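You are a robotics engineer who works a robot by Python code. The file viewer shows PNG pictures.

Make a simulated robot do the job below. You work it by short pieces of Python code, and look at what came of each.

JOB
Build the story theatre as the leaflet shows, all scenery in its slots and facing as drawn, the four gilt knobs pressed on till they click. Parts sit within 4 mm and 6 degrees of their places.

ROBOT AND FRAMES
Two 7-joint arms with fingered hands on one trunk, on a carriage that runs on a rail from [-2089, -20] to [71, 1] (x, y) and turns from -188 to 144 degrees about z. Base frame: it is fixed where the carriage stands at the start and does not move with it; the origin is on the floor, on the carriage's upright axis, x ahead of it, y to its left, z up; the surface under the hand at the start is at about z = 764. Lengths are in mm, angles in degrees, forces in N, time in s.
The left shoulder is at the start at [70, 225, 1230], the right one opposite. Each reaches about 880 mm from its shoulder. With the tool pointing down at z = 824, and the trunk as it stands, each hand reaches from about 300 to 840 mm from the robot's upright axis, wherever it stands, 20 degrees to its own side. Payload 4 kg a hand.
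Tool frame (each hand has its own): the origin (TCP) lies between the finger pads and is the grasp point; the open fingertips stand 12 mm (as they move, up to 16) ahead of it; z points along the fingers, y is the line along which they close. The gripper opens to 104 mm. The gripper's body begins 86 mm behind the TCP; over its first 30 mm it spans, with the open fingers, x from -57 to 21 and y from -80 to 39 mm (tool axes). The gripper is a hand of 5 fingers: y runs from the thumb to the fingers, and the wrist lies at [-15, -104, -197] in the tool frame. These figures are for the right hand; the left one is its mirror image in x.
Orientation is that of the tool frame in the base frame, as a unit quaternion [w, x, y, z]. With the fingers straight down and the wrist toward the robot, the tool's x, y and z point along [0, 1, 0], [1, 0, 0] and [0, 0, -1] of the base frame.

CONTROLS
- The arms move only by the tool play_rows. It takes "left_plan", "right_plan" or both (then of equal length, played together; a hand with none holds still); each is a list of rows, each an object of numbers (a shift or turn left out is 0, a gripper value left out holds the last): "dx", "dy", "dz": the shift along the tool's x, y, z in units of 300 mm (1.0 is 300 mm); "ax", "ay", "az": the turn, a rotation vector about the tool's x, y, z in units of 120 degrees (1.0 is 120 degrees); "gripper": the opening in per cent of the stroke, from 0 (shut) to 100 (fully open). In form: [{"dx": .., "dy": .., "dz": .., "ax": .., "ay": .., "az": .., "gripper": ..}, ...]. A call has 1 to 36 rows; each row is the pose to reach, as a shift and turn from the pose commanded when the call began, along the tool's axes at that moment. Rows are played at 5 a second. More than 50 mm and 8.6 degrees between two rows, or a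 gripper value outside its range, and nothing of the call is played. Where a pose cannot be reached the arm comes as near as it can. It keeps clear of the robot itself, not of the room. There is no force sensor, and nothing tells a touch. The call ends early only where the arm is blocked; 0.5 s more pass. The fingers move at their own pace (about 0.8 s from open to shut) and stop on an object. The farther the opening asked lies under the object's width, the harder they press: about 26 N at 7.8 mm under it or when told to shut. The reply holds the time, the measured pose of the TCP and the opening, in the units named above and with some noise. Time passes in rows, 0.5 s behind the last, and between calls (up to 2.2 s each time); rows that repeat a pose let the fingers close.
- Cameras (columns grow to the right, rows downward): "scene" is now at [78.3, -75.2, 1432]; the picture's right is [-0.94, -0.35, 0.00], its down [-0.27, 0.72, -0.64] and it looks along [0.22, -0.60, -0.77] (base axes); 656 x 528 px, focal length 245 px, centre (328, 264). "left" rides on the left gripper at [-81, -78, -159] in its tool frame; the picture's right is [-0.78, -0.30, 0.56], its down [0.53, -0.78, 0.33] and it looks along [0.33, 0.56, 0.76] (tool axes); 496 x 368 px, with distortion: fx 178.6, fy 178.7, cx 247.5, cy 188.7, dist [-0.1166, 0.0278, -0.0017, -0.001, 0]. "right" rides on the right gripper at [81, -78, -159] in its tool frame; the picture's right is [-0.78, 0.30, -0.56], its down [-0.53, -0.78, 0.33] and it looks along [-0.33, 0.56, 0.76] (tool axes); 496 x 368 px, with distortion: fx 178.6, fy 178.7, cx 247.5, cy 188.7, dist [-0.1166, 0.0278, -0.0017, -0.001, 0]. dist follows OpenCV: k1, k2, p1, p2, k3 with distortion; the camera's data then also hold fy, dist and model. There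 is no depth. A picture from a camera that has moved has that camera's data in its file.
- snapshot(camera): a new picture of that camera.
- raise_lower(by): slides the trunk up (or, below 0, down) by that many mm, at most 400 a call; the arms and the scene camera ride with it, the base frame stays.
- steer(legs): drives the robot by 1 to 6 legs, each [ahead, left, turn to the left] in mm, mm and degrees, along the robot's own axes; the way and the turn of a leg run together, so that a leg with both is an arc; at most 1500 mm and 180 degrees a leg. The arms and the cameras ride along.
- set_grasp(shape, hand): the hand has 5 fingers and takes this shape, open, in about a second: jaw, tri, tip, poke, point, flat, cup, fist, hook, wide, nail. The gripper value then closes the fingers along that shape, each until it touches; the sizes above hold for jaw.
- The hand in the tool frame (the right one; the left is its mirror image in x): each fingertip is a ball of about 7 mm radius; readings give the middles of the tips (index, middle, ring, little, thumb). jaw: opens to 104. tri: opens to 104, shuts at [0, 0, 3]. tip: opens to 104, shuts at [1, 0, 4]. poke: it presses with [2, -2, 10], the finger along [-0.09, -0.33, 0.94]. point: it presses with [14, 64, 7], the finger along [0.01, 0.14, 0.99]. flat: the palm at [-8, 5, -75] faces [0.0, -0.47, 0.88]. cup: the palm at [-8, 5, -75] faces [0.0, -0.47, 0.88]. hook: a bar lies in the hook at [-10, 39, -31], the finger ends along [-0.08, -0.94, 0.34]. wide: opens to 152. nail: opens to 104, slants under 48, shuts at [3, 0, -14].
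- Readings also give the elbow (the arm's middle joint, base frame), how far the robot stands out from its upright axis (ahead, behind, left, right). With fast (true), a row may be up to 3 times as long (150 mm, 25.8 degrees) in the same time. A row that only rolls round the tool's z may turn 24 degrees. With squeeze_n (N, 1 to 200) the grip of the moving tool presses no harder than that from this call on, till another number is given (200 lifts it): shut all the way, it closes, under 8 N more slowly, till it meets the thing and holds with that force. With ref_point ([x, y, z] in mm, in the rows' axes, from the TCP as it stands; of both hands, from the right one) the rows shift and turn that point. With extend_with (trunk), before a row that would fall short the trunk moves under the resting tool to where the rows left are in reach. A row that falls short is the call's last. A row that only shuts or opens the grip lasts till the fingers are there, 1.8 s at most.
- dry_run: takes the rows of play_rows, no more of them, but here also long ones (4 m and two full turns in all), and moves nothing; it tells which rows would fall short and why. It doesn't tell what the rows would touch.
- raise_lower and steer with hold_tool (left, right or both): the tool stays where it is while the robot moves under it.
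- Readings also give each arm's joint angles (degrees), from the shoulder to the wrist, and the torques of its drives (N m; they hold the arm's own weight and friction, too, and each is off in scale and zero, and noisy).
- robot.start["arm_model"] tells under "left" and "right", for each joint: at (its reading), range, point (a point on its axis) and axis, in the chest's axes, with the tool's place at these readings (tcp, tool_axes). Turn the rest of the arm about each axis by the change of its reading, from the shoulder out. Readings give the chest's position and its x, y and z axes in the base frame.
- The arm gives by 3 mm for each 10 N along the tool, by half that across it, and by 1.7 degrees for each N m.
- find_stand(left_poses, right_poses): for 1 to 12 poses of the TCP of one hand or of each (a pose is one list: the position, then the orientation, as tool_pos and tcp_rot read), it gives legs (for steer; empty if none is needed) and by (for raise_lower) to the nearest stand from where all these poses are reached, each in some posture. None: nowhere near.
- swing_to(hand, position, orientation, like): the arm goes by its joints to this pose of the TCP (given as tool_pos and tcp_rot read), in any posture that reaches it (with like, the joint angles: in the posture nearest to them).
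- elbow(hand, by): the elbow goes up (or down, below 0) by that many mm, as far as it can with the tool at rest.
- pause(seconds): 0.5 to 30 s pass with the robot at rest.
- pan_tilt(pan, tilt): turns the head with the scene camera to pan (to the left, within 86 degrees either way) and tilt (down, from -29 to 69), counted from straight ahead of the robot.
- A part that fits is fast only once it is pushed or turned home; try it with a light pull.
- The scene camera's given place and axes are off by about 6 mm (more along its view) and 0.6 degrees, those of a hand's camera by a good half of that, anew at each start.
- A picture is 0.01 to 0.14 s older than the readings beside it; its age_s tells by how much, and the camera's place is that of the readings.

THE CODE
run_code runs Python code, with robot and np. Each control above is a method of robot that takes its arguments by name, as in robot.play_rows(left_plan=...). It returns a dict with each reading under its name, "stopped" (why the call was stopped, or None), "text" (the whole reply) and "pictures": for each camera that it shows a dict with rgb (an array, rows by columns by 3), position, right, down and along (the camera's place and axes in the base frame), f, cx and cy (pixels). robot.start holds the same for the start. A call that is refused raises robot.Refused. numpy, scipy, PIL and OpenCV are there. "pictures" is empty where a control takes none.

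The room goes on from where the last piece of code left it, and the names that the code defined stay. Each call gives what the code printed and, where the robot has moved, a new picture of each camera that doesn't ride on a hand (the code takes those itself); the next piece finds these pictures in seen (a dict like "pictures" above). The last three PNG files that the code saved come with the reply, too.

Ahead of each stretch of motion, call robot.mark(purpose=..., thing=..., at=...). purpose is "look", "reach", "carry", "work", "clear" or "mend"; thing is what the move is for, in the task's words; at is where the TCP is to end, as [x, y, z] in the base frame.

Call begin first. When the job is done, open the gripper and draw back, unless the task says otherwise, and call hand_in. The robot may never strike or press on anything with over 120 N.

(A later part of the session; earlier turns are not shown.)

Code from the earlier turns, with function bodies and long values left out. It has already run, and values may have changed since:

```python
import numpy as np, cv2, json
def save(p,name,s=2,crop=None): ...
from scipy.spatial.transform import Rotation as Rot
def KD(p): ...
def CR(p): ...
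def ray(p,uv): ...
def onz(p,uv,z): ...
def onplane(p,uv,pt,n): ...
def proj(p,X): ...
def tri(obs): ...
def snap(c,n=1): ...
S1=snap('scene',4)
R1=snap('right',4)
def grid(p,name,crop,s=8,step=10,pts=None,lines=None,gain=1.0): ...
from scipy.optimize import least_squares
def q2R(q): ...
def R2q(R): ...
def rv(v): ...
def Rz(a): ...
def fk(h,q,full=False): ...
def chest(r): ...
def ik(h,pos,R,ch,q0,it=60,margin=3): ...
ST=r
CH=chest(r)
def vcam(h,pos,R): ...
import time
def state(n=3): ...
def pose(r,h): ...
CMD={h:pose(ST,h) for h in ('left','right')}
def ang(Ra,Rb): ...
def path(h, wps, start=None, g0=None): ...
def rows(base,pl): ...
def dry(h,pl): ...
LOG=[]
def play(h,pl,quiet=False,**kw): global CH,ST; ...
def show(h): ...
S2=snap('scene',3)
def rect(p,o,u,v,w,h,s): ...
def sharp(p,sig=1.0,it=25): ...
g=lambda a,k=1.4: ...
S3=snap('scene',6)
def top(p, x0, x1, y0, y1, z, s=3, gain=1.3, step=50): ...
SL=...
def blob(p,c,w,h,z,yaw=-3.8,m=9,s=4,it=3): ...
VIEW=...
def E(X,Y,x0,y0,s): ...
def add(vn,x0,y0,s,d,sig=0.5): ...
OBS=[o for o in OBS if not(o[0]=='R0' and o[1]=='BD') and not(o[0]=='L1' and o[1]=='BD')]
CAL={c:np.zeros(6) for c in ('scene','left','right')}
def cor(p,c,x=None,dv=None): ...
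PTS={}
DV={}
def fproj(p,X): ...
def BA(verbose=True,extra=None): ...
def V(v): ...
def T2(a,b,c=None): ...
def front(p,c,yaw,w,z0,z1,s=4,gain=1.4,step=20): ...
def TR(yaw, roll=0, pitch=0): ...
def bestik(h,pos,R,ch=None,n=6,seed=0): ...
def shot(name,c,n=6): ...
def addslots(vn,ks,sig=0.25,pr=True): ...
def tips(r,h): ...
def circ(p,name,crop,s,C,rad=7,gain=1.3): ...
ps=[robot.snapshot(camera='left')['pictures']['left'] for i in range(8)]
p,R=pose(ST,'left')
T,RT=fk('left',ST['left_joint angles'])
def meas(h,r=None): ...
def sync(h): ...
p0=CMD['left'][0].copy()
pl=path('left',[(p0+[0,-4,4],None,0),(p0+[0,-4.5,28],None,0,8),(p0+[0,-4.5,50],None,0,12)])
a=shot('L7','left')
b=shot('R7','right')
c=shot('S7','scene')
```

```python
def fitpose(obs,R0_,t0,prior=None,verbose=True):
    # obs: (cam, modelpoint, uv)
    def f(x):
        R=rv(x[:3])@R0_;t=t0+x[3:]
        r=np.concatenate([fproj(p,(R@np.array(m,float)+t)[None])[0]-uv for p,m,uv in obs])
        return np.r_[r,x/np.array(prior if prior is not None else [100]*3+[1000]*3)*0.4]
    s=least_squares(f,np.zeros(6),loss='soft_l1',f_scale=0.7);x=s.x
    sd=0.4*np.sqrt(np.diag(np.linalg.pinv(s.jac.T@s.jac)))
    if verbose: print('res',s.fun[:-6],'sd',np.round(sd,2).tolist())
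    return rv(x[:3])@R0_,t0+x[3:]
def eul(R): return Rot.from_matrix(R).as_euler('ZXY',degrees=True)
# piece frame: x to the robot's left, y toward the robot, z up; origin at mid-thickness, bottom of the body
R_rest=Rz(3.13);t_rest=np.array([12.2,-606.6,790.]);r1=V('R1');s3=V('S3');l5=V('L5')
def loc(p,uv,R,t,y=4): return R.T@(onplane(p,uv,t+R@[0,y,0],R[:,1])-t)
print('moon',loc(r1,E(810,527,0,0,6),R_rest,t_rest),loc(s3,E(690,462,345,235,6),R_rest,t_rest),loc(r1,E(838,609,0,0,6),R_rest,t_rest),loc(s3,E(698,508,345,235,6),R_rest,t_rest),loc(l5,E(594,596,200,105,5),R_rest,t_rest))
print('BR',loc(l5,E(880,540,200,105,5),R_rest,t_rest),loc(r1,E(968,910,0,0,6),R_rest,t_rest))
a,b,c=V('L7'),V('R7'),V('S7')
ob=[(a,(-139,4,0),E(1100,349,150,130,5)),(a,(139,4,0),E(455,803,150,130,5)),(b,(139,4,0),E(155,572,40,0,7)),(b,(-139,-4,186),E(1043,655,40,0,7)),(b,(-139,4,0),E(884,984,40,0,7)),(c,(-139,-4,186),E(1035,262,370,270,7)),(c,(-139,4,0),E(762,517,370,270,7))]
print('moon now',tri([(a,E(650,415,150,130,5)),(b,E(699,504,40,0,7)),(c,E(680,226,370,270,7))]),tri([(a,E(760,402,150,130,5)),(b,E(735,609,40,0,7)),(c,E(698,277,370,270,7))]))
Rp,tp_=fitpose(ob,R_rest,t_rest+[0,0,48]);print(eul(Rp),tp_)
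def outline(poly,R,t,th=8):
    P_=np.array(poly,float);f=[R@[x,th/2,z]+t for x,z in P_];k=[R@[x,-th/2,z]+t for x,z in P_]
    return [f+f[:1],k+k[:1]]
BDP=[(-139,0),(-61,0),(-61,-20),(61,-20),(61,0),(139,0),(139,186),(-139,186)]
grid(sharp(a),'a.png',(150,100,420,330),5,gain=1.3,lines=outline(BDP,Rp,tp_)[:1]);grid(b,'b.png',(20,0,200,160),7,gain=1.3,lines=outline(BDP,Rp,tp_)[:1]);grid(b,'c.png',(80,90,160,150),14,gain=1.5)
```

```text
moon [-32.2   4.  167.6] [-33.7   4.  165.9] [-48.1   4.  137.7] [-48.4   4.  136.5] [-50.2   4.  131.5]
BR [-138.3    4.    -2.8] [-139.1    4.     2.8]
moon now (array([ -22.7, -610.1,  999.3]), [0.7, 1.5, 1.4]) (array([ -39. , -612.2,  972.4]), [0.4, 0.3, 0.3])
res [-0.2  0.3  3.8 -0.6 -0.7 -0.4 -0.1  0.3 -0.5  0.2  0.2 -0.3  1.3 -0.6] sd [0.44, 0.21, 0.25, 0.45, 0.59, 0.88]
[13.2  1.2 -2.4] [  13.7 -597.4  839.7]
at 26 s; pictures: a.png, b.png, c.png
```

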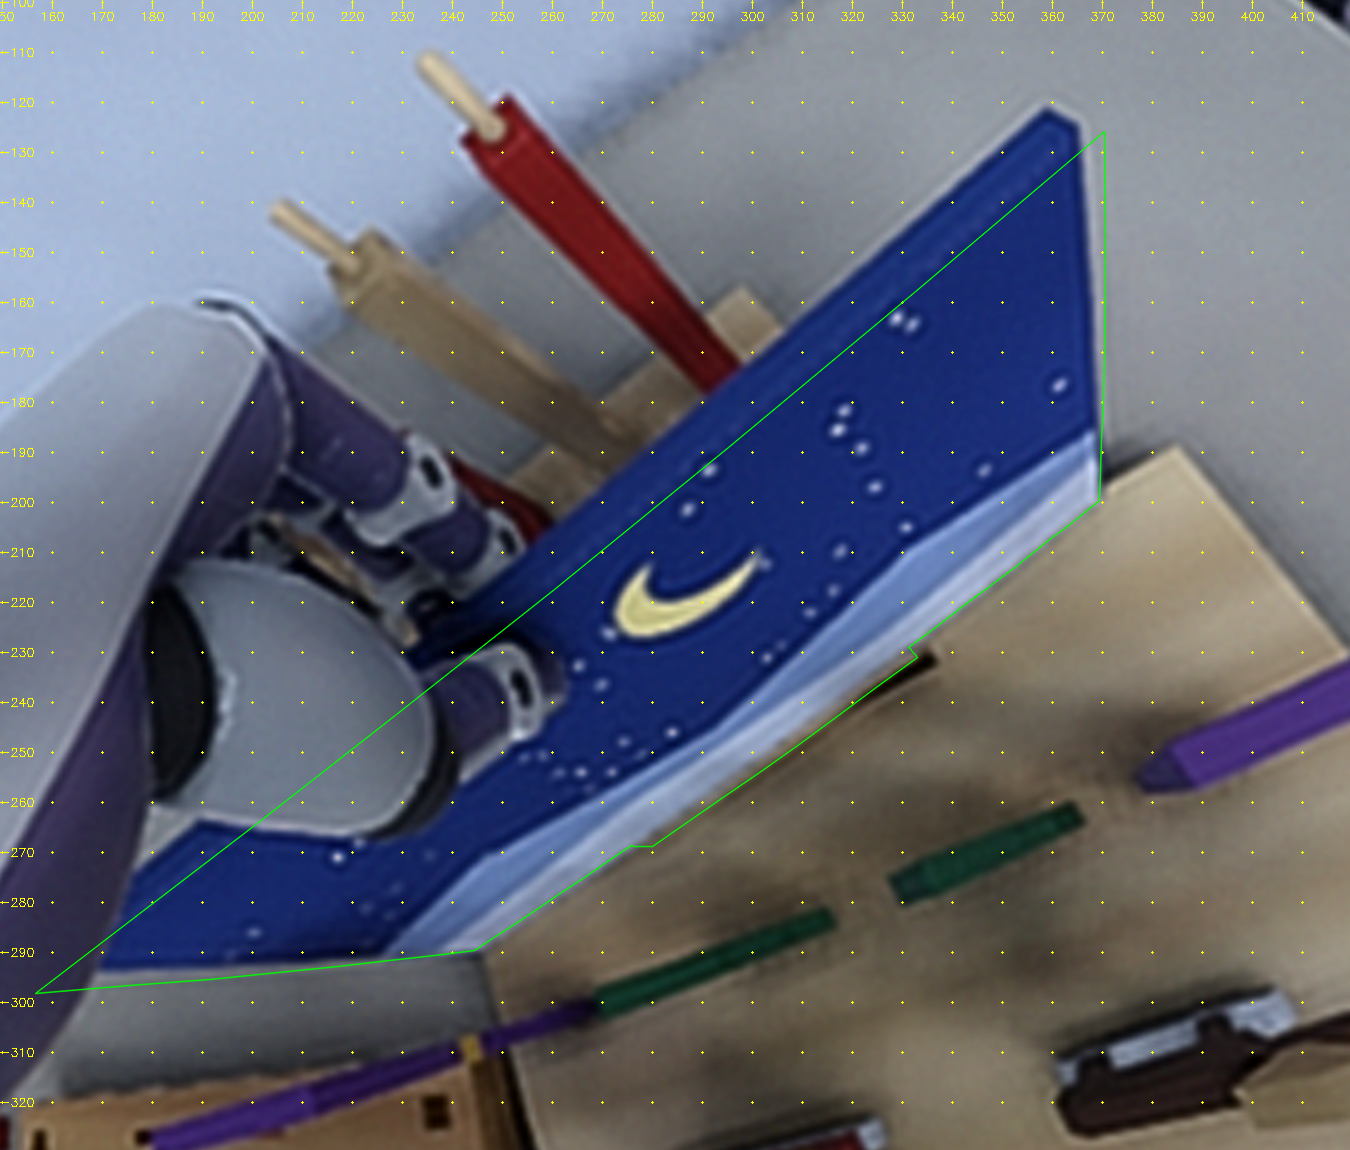

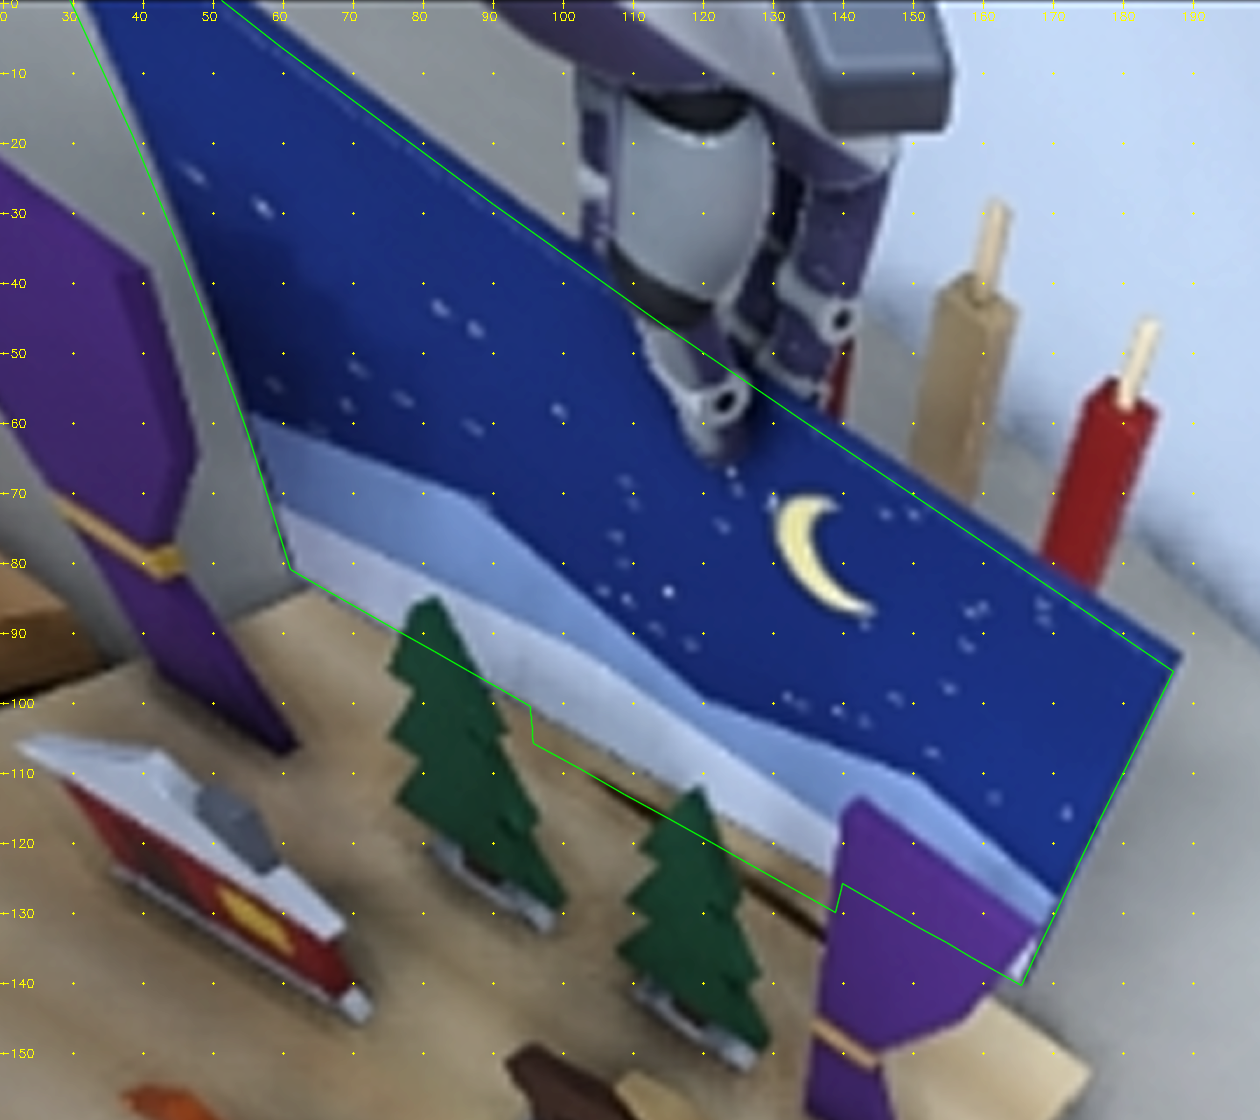

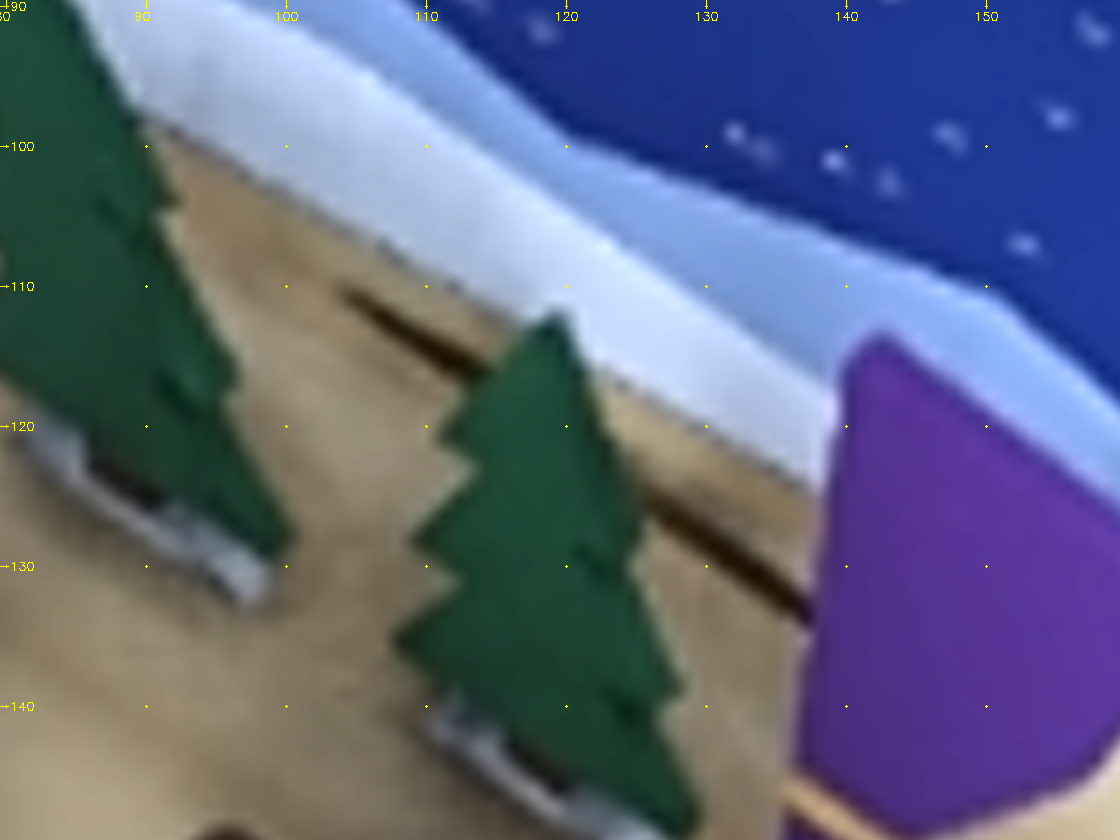

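```python
from scipy.ndimage import map_coordinates
def findedge(p,A,B,n=10,w=2.5,chan=None,sign=0,t0=0.08,t1=0.92):
    img=p['rgb'].astype(float);out=[];H,W=img.shape[:2]
    for t in np.linspace(t0,t1,n):
        X=A+(B-A)*t;u0,u1=fproj(p,np.array([X,X+(B-A)*0.01]));d=(u1-u0)/np.linalg.norm(u1-u0);nn=np.array([-d[1],d[0]])
        if not(3<u0[0]<W-4 and 3<u0[1]<H-4): continue
        s=np.arange(-w-1,w+1.01,0.1);pr=0
        for k in (-1.5,-.75,0,.75,1.5):
            Q=u0+k*d+s[:,None]*nn;pr=pr+np.stack([map_coordinates(img[...,c],[Q[:,1],Q[:,0]],order=1) for c in range(3)],1)/5
        gr=pr[10:]-pr[:-10];ss=s[5:-5]
        m=np.linalg.norm(gr,axis=1) if chan is None else (np.abs(gr@np.array(chan)) if sign==0 else sign*(gr@np.array(chan)))
        i=int(np.argmax(m))
        if i in(0,len(m)-1) or m[i]<3: continue
        lo=i
        while lo>0 and m[lo-1]>0.6*m[i]: lo-=1
        hi=i
        while hi<len(m)-1 and m[hi+1]>0.6*m[i]: hi+=1
        ww=m[lo:hi+1]-0.6*m[i];out.append((t,u0+nn*(ww@ss[lo:hi+1])/ww.sum(),nn))
    return out
def edgefit(model,R,t,par=(),prior=(5,5,5,20,20,20),pp=(),its=(4,2.5,1.5),pts=(),verbose=True):
    # model(par)-> list of (cam,A,B,kwargs) in the piece frame
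    par=np.array(par,float);par0=par.copy();R00=R.copy();t00=t.copy();x=np.zeros(6+len(par))
    for w in its:
        R=rv(x[:3])@R00;t=t00+x[3:6];par=par0+x[6:]
        F=[findedge(p,R@np.array(A,float)+t,R@np.array(B,float)+t,w=w,**kw) for p,A,B,kw in model(par)]
        def f(x,det=False):
            R=rv(x[:3])@R00;t=t00+x[3:6];r=[]
            for (p,A,B,kw),e in zip(model(par0+x[6:]),F):
                if not e: r.append(np.zeros(0));continue
                A=np.array(A,float);B=np.array(B,float);X=np.array([A+(B-A)*a[0] for a in e])@R.T+t
                r.append(((fproj(p,X)-np.array([a[1] for a in e]))*np.array([a[2] for a in e])).sum(1))
            if det: return r
            for p,m,uv in pts: r.append(fproj(p,(R@np.array(m,float)+t)[None])[0]-uv)
            return np.r_[np.concatenate(r),0.3*x/np.r_[prior,pp]]
        s=least_squares(f,x,loss='soft_l1',f_scale=0.3);x=s.x
    R=rv(x[:3])@R00;t=t00+x[3:6];par=par0+x[6:]
    if verbose:
        print('edges',[(len(r),round(float(np.median(r)),2),round(float(np.std(r)),2)) if len(r) else None for r in f(x,True)])
        print('eul(yaw,x,y)',np.round(eul(R),2).tolist(),'t',t,'par',par,'sd',np.round(0.3*np.sqrt(np.diag(np.linalg.pinv(s.jac.T@s.jac))),2).tolist())
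    return R,t,par
ob=[(a,(-139,4,0),E(1100,349,150,130,5)),(a,(-139,4,183),E(1079,125,150,100,5)),(a,(-139,-4,183),E(1047,108,150,100,5)),(a,(139,4,0),E(465,803,150,130,5)),(b,(139,4,0),E(155,572,40,0,7)),(b,(-139,-4,183),E(1043,655,40,0,7)),(b,(-139,4,0),E(884,984,40,0,7)),(c,(-139,-4,183),E(1035,262,370,270,7)),(c,(-139,4,0),E(762,517,370,270,7))]
Rp,tp_=fitpose(ob,R_rest,t_rest+[0,0,48]);print(eul(Rp),tp_)
def mBD(q):
    W,H,T=q
    return [(a,(-W,T,0),(-65,T,0),{}),(a,(65,T,0),(W,T,0),{}),(a,(-W,T,0),(-W,T,H),{}),(a,(-W,-T,H),(-30,-T,H),{}),(a,(W,T,50),(W,T,H-20),{}),
      (b,(W,T,0),(W,T,H-30),{}),(b,(W,T,0),(105,T,0),dict(n=4)),(b,(70,T,0),(25,T,0),dict(n=6)),(b,(-20,T,0),(-60,T,0),dict(n=6)),(b,(-W,T,20),(-W,T,H),{}),(b,(-W,-T,H),(-40,-T,H),{}),(b,(110,-T,H),(50,-T,H),{}),
      (c,(-W,-T,H),(-40,-T,H),{}),(c,(W,T,0),(70,T,0),dict(n=5)),(c,(-80,T,0),(-W,T,0),dict(n=5))]
Rp,tp_,q=edgefit(mBD,Rp,tp_,(139,183,4),pp=(3,5,1),its=(2.5,1.5,1.5))
```

```text
res [-0.1  0.2  0.6  0.4 -0.3 -0.4  1.8 -0.6 -0.7 -0.4  0.3  0.2 -0.4  0.2 -0.9 -1.2  1.3 -0.6] sd [0.26, 0.2, 0.24, 0.4, 0.57, 0.75]
[13.3  2.8 -2.4] [  13.6 -597.3  839.9]
edges [(10, 0.01, 0.09), (10, 0.15, 0.09), (10, -0.01, 0.31), (10, 0.01, 0.16), (10, -0.14, 0.16), (10, 0.14, 0.35), (4, 0.15, 0.03), (6, 0.06, 0.06), (6, 0.12, 0.1), (10, -0.01, 0.4), (10, -0.12, 0.07), (10, -0.07, 0.03), (10, 0.05, 0.03), (3, -0.04, 0.04), (5, -0.11, 0.08)]
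eul(yaw,x,y) [13.45, 3.02, -2.21] t [  13.3 -596.8  840.9] par [139.3 181.2   3.6] sd [0.12, 0.11, 0.06, 0.24, 0.32, 0.52, 0.22, 0.65, 0.24]
at 26 s; pictures: none, as the robot has not moved
```

```python
def inhand(h,R,t,r=None):
    p,Rt=meas(h,r);return Rt.T@R,Rt.T@(t-p)
def tool_for(G,R,t):
    Rt=R@G[0].T;return np.array(t,float)-Rt@G[1],Rt
G=inhand('left',Rp,tp_)
def stagefit():
    A=np.array([PTS[k][:2] for k in ('PFL','PBL','PFR','PBR')]);c=A.mean(0)
    u=(A[0]+A[1]-A[2]-A[3])/2;v=(A[0]+A[2]-A[1]-A[3])/2
    yaw=np.degrees(np.arctan2(u[1]-v[0]*np.linalg.norm(v)/np.linalg.norm(u),u[0]+v[1]*np.linalg.norm(v)/np.linalg.norm(u)))
    return np.r_[c,PTS['CO'][2]],yaw,np.linalg.norm(u),np.linalg.norm(v)
sc,syaw,su,sv=stagefit();print(sc,syaw,su,sv)
for k in SL: print(k,Rz(syaw).T@(PTS[k]-sc),end=';')
w1=tool_for(G,Rz(0),(120,-600,840));w2=tool_for(G,Rz(syaw),(335,-580,845));w3=tool_for(G,Rz(syaw),PTS['BD']+[0,0,52]);w4=tool_for(G,Rz(syaw),PTS['BD']+[0,0,32])
pl=path('left',[(*w1,0,28),(*w2,0,36),(*w3,0,28),(*w4,0,10)])
print(dry('left',pl))
play('left',pl);print(ST['left_fingertips'])
a=shot('L8','left');b=shot('R8','right');c=shot('S8','scene')
def held(h,G,r=None):
    p,Rt=meas(h,r);return Rt@G[0],Rt@G[1]+p
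Rp,tp_=held('left',G);print(eul(Rp),tp_)
BDP=[(-139.5,0),(-61,0),(-61,-20),(61,-20),(61,0),(139.5,0),(139.5,181),(-139.5,181)]
grid(sharp(a),'a.png',(150,100,420,368),5,gain=1.3,lines=outline(BDP,Rp,tp_)[:1]);grid(c,'c.png',(240,220,390,400),7,gain=1.3,lines=outline(BDP,Rp,tp_)[:1])
```

```text
[ 389.3 -427.5  792.9] -3.8272914248542635 316.59945545455633 176.35105388603083
BD [ -0.7 -88.4   0. ];F1 [ 78.3 -46.6   0. ];CO [ -5.1 -46.5   0. ];F2 [-88.5 -46.3   0. ];MO [50.1 -0.3  0. ];FX [-52.2  44.    0. ];C1 [122.4  88.1   0. ];C2 [-122.2   88.1    0. ];PFL [158.3  88.1   0. ];PFR [-158.1   88.2    0. ];PBL [158.3 -88.    0. ];PBR [-158.5  -88.3   -0. ];every row is in reach
left fingertips at the last pose, as now bent (base frame): [[375.0, -519.0, 985.0], [393.0, -522.0, 987.0], [411.0, -523.0, 989.0], [425.0, -525.0, 1001.0], [384.0, -504.0, 986.0]]
left t 29.4 pos [ 384.3 -515.   987.5] err [ 0.1  2.9 -4.5] rot err [0.01, 0.15, 0.45] open 0.1 q [48.3, 64.7, -65.9, 109.9, 49.5, -45.7, 34.0] tq [10.95, 4.68, 6.11, 3.07, -0.59, 0.75, 0.08] elb [605.4, -142.5, 1227.3] chestz 1330.1
[[-4.9, 6.6, 5.1], [10.2, 5.7, 4.0], [28.6, 3.0, -0.8], [42.1, 1.9, -12.3], [-1.0, -9.5, 3.2]]
[-3.4 -0.   0.2] [ 382.2 -512.8  820.4]
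at 29 s; pictures: scene, a.png, c.png
```

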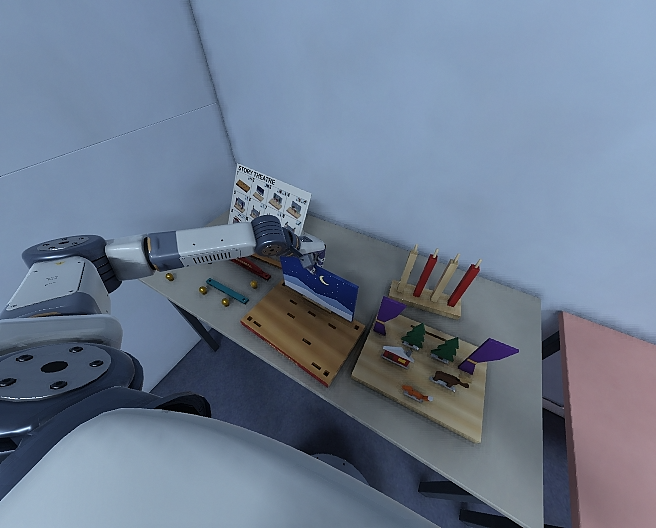

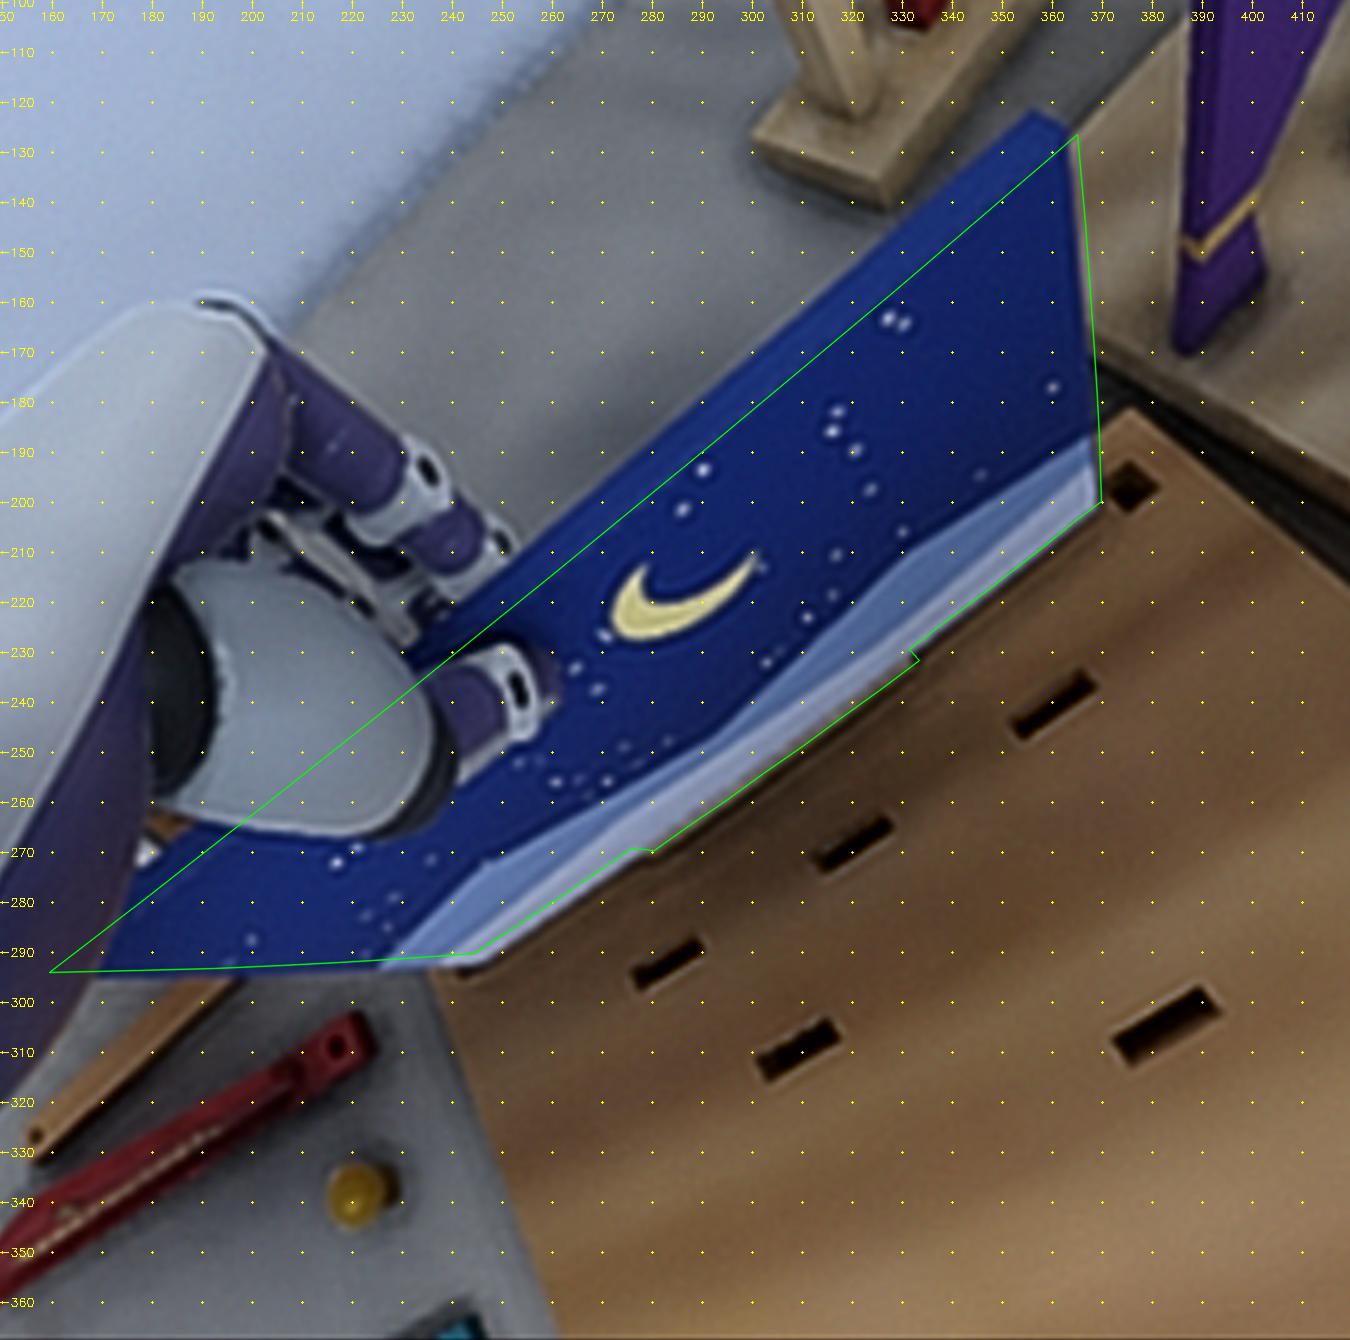

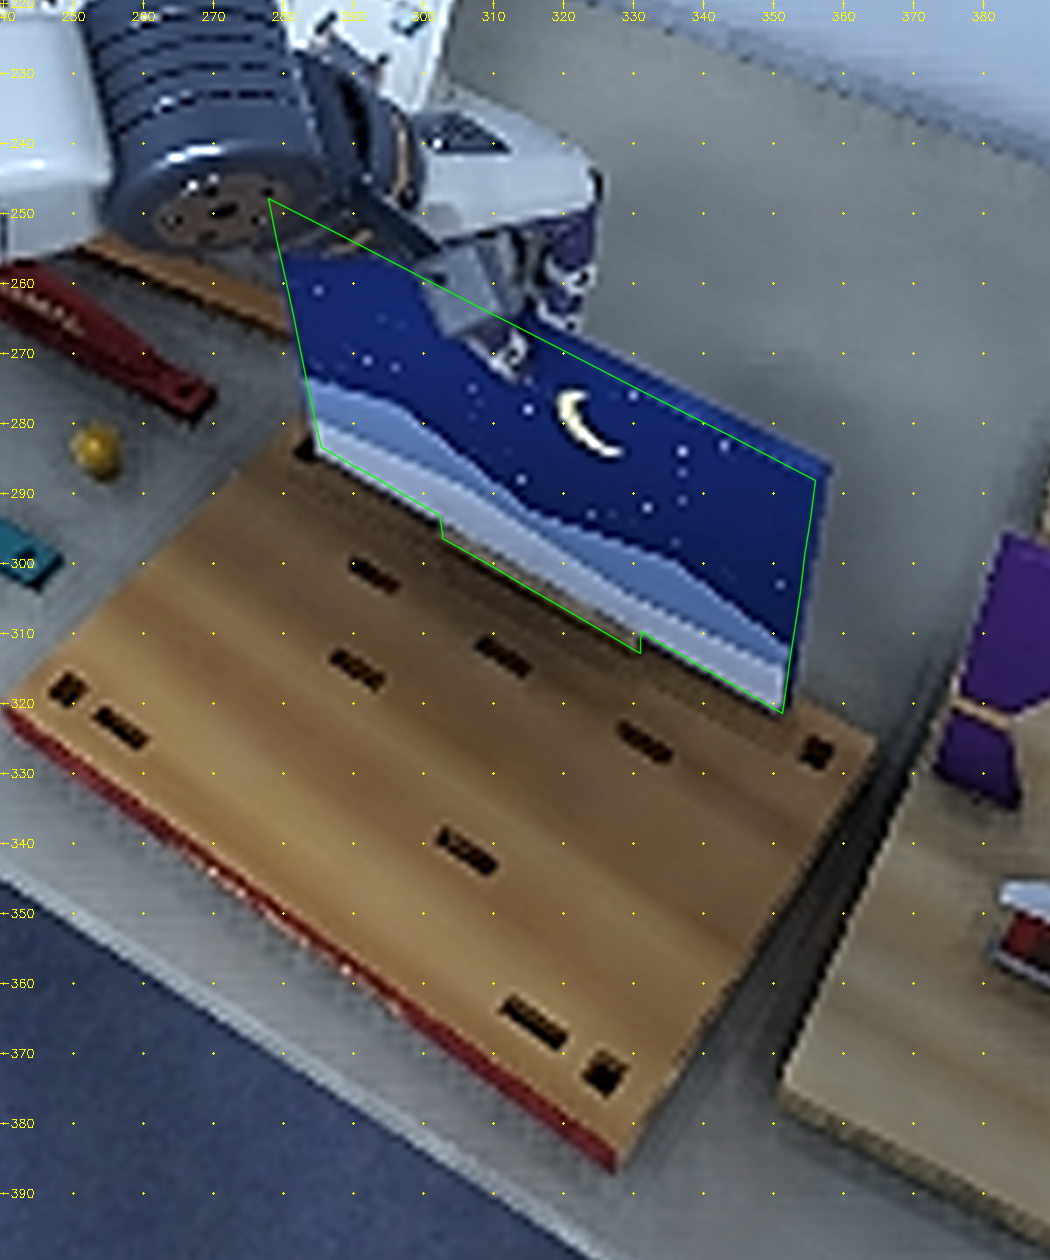

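```python
import inspect
src=None
DVS=[.4,.4,.4,.06,.06,.06]
def BA(verbose=False,extra=None):
    from scipy.sparse import lil_matrix
    cnt={}
    for o in OBS: cnt[o[1]]=cnt.get(o[1],0)+1
    names=[k for k in cnt if cnt[k]>1];ix={k:i for i,k in enumerate(names)};vs=[v for v in VIEW if any(o[0]==v and o[1] in ix for o in OBS)]
    X0=np.array([PTS[k] if k in PTS else tri([(VIEW[o[0]][1],o[2]) for o in OBS if o[1]==k])[0] for k in names])
    byv={v:[o for o in OBS if o[0]==v and o[1] in ix] for v in vs}
    byv={v:(np.array([ix[o[1]] for o in L]),np.array([o[2] for o in L]),np.array([o[3] for o in L])) for v,L in byv.items()}
    cs=['scene','left','right'];nv=len(vs);sl=[ix[k] for k in SL if k in ix]
    def f(x,det=False):
        cal=x[:18].reshape(3,6);st=x[18:21];zs=x[21];dv=x[22:22+6*nv].reshape(nv,6);X=x[22+6*nv:].reshape(-1,3);r=[];D={}
        for i,v in enumerate(vs):
            c,p,stand=VIEW[v];q=cor(p,c,cal[cs.index(c)],dv[i]);I,U,S=byv[v];Y=X[I]
            if stand==0: Y=Y@Rz(st[2]).T+[st[0],st[1],0]
            e=fproj(q,Y)-U;D[v]=e;r.append((e/S[:,None]).ravel())
        r+= [cal[0]/[4,4,6,.5,.5,.5],cal[1]/[2.5,2.5,5,.3,.3,.3],cal[2]/[2.5,2.5,5,.3,.3,.3],st/[.4,.4,.05],(dv/DVS).ravel(),(X[sl,2]-zs)/0.1]
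        return D if det else np.concatenate(r)
    x0=np.r_[np.concatenate([CAL[c] for c in cs]),0,0,0,PTS['CO'][2],np.concatenate([DV.get(v,np.zeros(6)) for v in vs]),X0.ravel()]
    s=least_squares(f,x0,loss='soft_l1',f_scale=2.0,x_scale='jac',max_nfev=12);x=s.x
    sd=np.sqrt(np.diag(np.linalg.pinv(s.jac.T@s.jac)))
    for i,c in enumerate(cs): CAL[c]=x[6*i:6*i+6];print(c,np.round(CAL[c],2).tolist(),np.round(sd[6*i:6*i+6],2).tolist())
    print('zs',round(x[21],1),round(sd[21],2),'cost',round(s.cost,1),len(s.fun))
    for i,v in enumerate(vs): DV[v]=x[22+6*i:28+6*i]
    for k,i in ix.items():
        PTS[k]=x[22+6*nv+3*i:25+6*nv+3*i]
        if verbose: print(k,PTS[k],end=' | ')
    D=f(x,True)
    for v,e in D.items():
        for j,i in enumerate(byv[v][0]):
            if np.linalg.norm(e[j])>3*byv[v][2][j]: print('outlier',v,names[i],e[j])
    print(stagefit())
addslots('L8',['F1','CO','F2','MO','FX'],0.2);addslots('S8',['F1','CO','F2','MO','FX','C1','C2','PFL','PFR','PBR'],0.25,False)
t=time.time();BA();print(time.time()-t)
a,c=V('L8'),V('S8')
def mBD(q):
    W,H,T=139.4,181,3.7
    return [(a,(-W,T,0),(-65,T,0),{}),(a,(65,T,0),(W,T,0),{}),(a,(-W,T,50),(-W,T,H),{}),(a,(-W,-T,H),(-30,-T,H),{}),(a,(W,T,50),(W,T,H-20),{}),
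      (c,(-W,-T,H),(-30,-T,H),{}),(c,(W-10,T,0),(70,T,0),dict(n=5)),(c,(-70,T,0),(-W,T,0),dict(n=5)),(c,(-W,-T,40),(-W,-T,H),{}),(c,(W,T,60),(W,T,130),dict(n=5))]
Rp,tp_,q=edgefit(mBD,Rp,tp_,prior=(1,1,1,2,2,2),its=(2.5,1.5,1.5))
print('offset',Rz(syaw).T@(tp_-PTS['BD']))
grid(sharp(a),'a.png',(260,210,350,290),14,gain=2.2);grid(c,'c.png',(285,280,355,330),18,gain=2)
```

```text
L8 F1 [0.3 0.5] 218
L8 CO [0.6 0.1] 231
L8 F2 [0.8 0.3] 219
L8 MO [0.1 0.3] 223
L8 FX [ 0.4 -0.1] 227
scene [3.54, -1.6, 1.86, 0.02, 0.2, 0.07] [2.1, 2.4, 1.48, 0.17, 0.14, 0.09]
left [0.33, -4.19, 7.64, -0.27, -0.14, -0.04] [1.04, 1.13, 1.24, 0.09, 0.1, 0.07]
right [3.59, 2.69, 3.54, -0.09, 0.04, 0.01] [1.39, 1.25, 1.32, 0.12, 0.11, 0.1]
zs 792.0 1.67 cost 32.1 427
(array([ 389.4, -427.9,  792. ]), np.float64(-3.834050909482258), np.float64(316.97072253385807), np.float64(176.52264517161476))
2.796431303024292
edges [(10, 0.01, 0.02), (10, -0.02, 0.03), (10, -0.02, 0.32), (10, -0.06, 0.16), (10, 0.02, 0.51), (10, 0.16, 0.06), (5, -0.02, 0.06), (5, -0.2, 0.06), (10, -0.07, 0.14), (5, 0.07, 0.11)]
eul(yaw,x,y) [-2.6, 1.06, 0.25] t [ 381.8 -510.5  820.1] par [] sd [0.06, 0.2, 0.07, 0.34, 0.12, 0.3]
offset [-1.4  5.6 28. ]
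at 29 s; pictures: a.png, c.png
```

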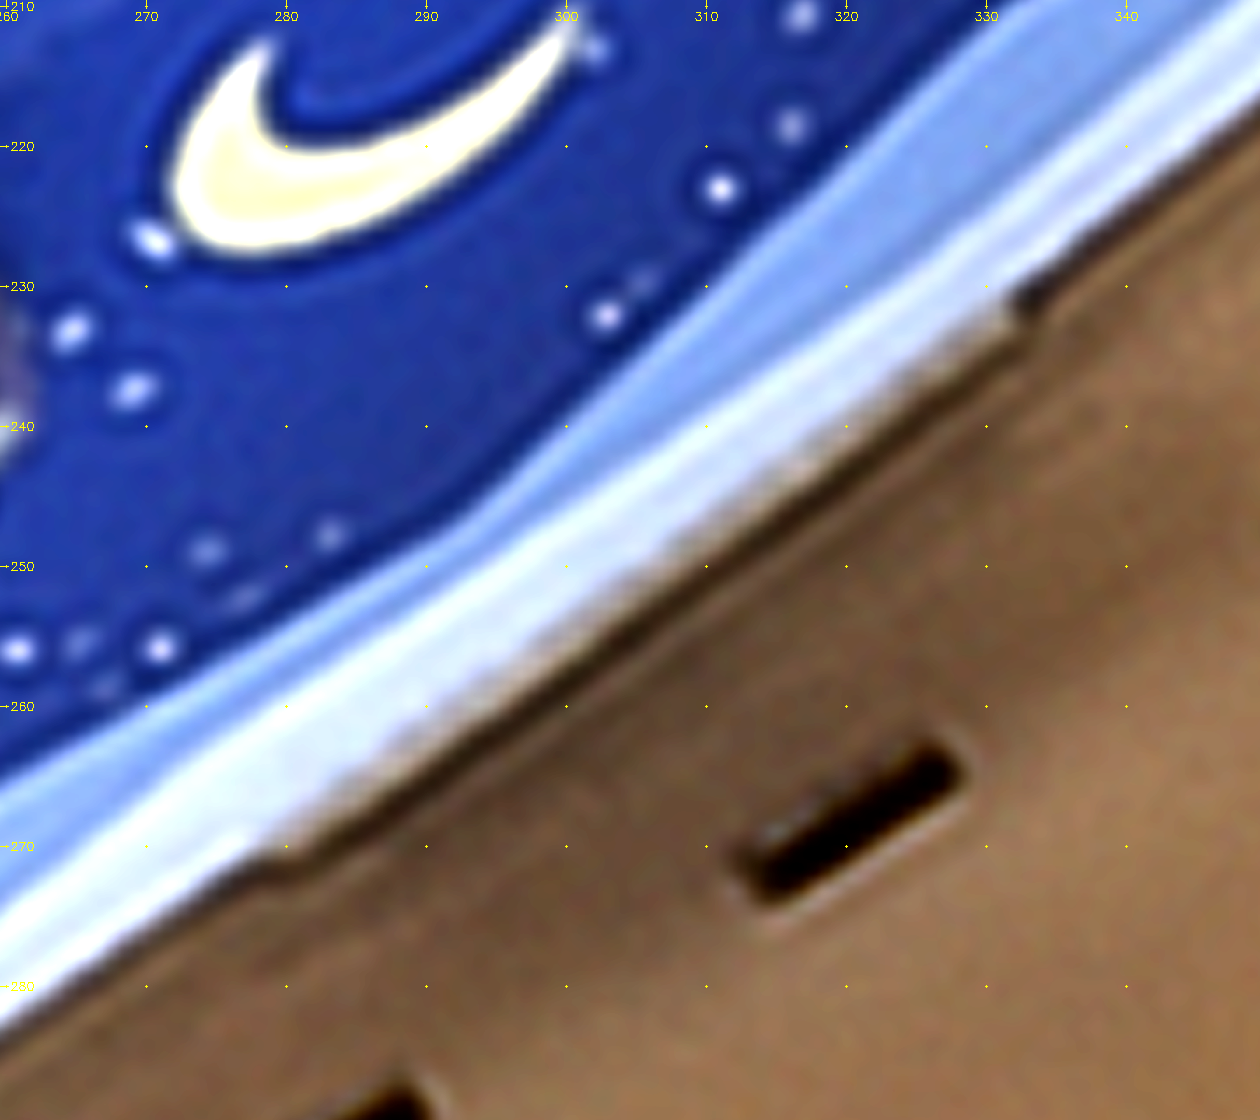

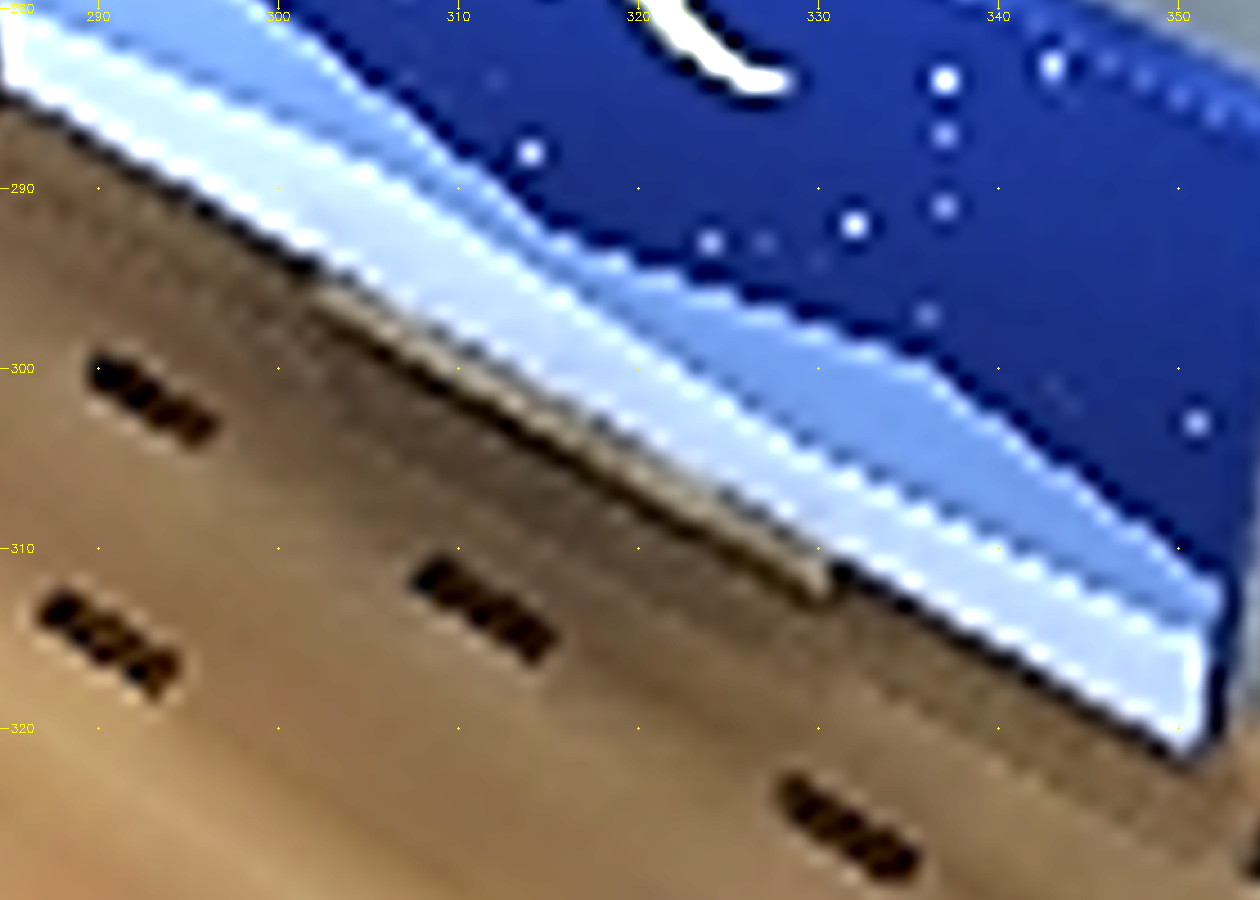

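```python
print('tab L',loc(a,E(1015,338,260,210,14),Rp,tp_,3.7),loc(a,E(300,860,260,210,14),Rp,tp_,3.7),'S',loc(c,E(828,598,285,280,18),Rp,tp_,3.7),loc(c,E(315,312,285,280,18),Rp,tp_,3.7))
def delta(h,Rp,tp,Rt,tt):
    # command that moves the piece from its measured pose to the wanted one
    p,R=meas(h);dR=Rt@Rp.T;pn=np.array(tt,float)+dR@(p-tp)
    return CMD[h][0]+(pn-p),dR@CMD[h][1]
G=inhand('left',Rp,tp_)
w=delta('left',Rp,tp_,Rz(syaw),PTS['BD']+[0,0,21])
play('left',path('left',[(*w,0,5)]))
a=shot('L9','left',10);c=shot('S9','scene')
def reg(vn,ks,sig=0.2):
    # register one view to the known slots
    addslots(vn,ks,sig,False);c,p,_=VIEW[vn];L=[o for o in OBS if o[0]==vn and o[1] in PTS]
    X=np.array([PTS[o[1]] for o in L]);U=np.array([o[2] for o in L])
    s=least_squares(lambda d:np.r_[((fproj(cor(p,c,dv=d),X)-U)/sig).ravel(),d/DVS],np.zeros(6),loss='soft_l1',f_scale=2)
    DV[vn]=s.x;print(vn,'dv',np.round(s.x,2).tolist(),'res',round(float(np.std(s.fun[:-6])*sig),2));return V(vn)
a=reg('L9',['F1','CO','F2','MO','FX']);c=reg('S9',['F1','CO','F2','MO','FX','C1','C2','PFL','PFR','PBR'])
Rp,tp_=held('left',G);print(eul(Rp),tp_)
Rp,tp_,q=edgefit(mBD,Rp,tp_,prior=(1,1,1,2,2,2),its=(2.5,1.5,1.5))
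print('offset',Rz(syaw).T@(tp_-PTS['BD']))
def slotline(k,m=0):
    w,h=SL[k][2]/2+m,SL[k][3]/2+m;return [PTS[k]+Rz(syaw)@[x,y,0] for x,y in((-w,-h),(w,-h),(w,h),(-w,h),(-w,-h))]
grid(sharp(a),'a.png',(260,210,350,290),14,gain=2.2,lines=[slotline('BD'),slotline('CO')]);grid(c,'c.png',(285,280,355,330),18,gain=2)
```

```text
tab L [-56.8   3.7 -17.2] [ 60.1   3.7 -16.3] S [-59.4   3.7 -18. ] [ 62.3   3.7 -19.6]
left t 30.3 pos [ 383.4 -517.6  982.7] err [-1.2  2.8 -2.4] rot err [-0.13, 0.1, 0.21] open 0.1 q [47.6, 64.5, -66.2, 109.4, 48.4, -43.8, 32.8] tq [10.45, 4.47, 6.03, 3.4, -0.55, 0.76, 0.08] elb [606.0, -142.0, 1229.8] chestz 1330.0
L9 dv [0.15, 0.91, 0.04, 0.11, -0.02, 0.0] res 0.12
S9 dv [0.04, -0.01, -0.06, 0.01, -0.0, 0.02] res 0.09
[-4.1 -0.1 -0.2] [ 382.1 -516.5  815.2]
edges [(10, -0.03, 0.04), (10, -0.03, 0.03), (10, -0.13, 0.31), (10, -0.09, 0.1), (10, -0.05, 0.38), (10, 0.32, 0.08), (5, -0.13, 0.05), (5, -0.26, 0.03), (10, 0.01, 0.11), (5, 0.16, 0.13)]
eul(yaw,x,y) [-4.3, 0.07, -0.12] t [ 381.8 -515.3  814.8] par [] sd [0.06, 0.18, 0.06, 0.33, 0.12, 0.31]
offset [-1.   0.8 22.7]
at 30 s; pictures: scene, a.png, c.png
```

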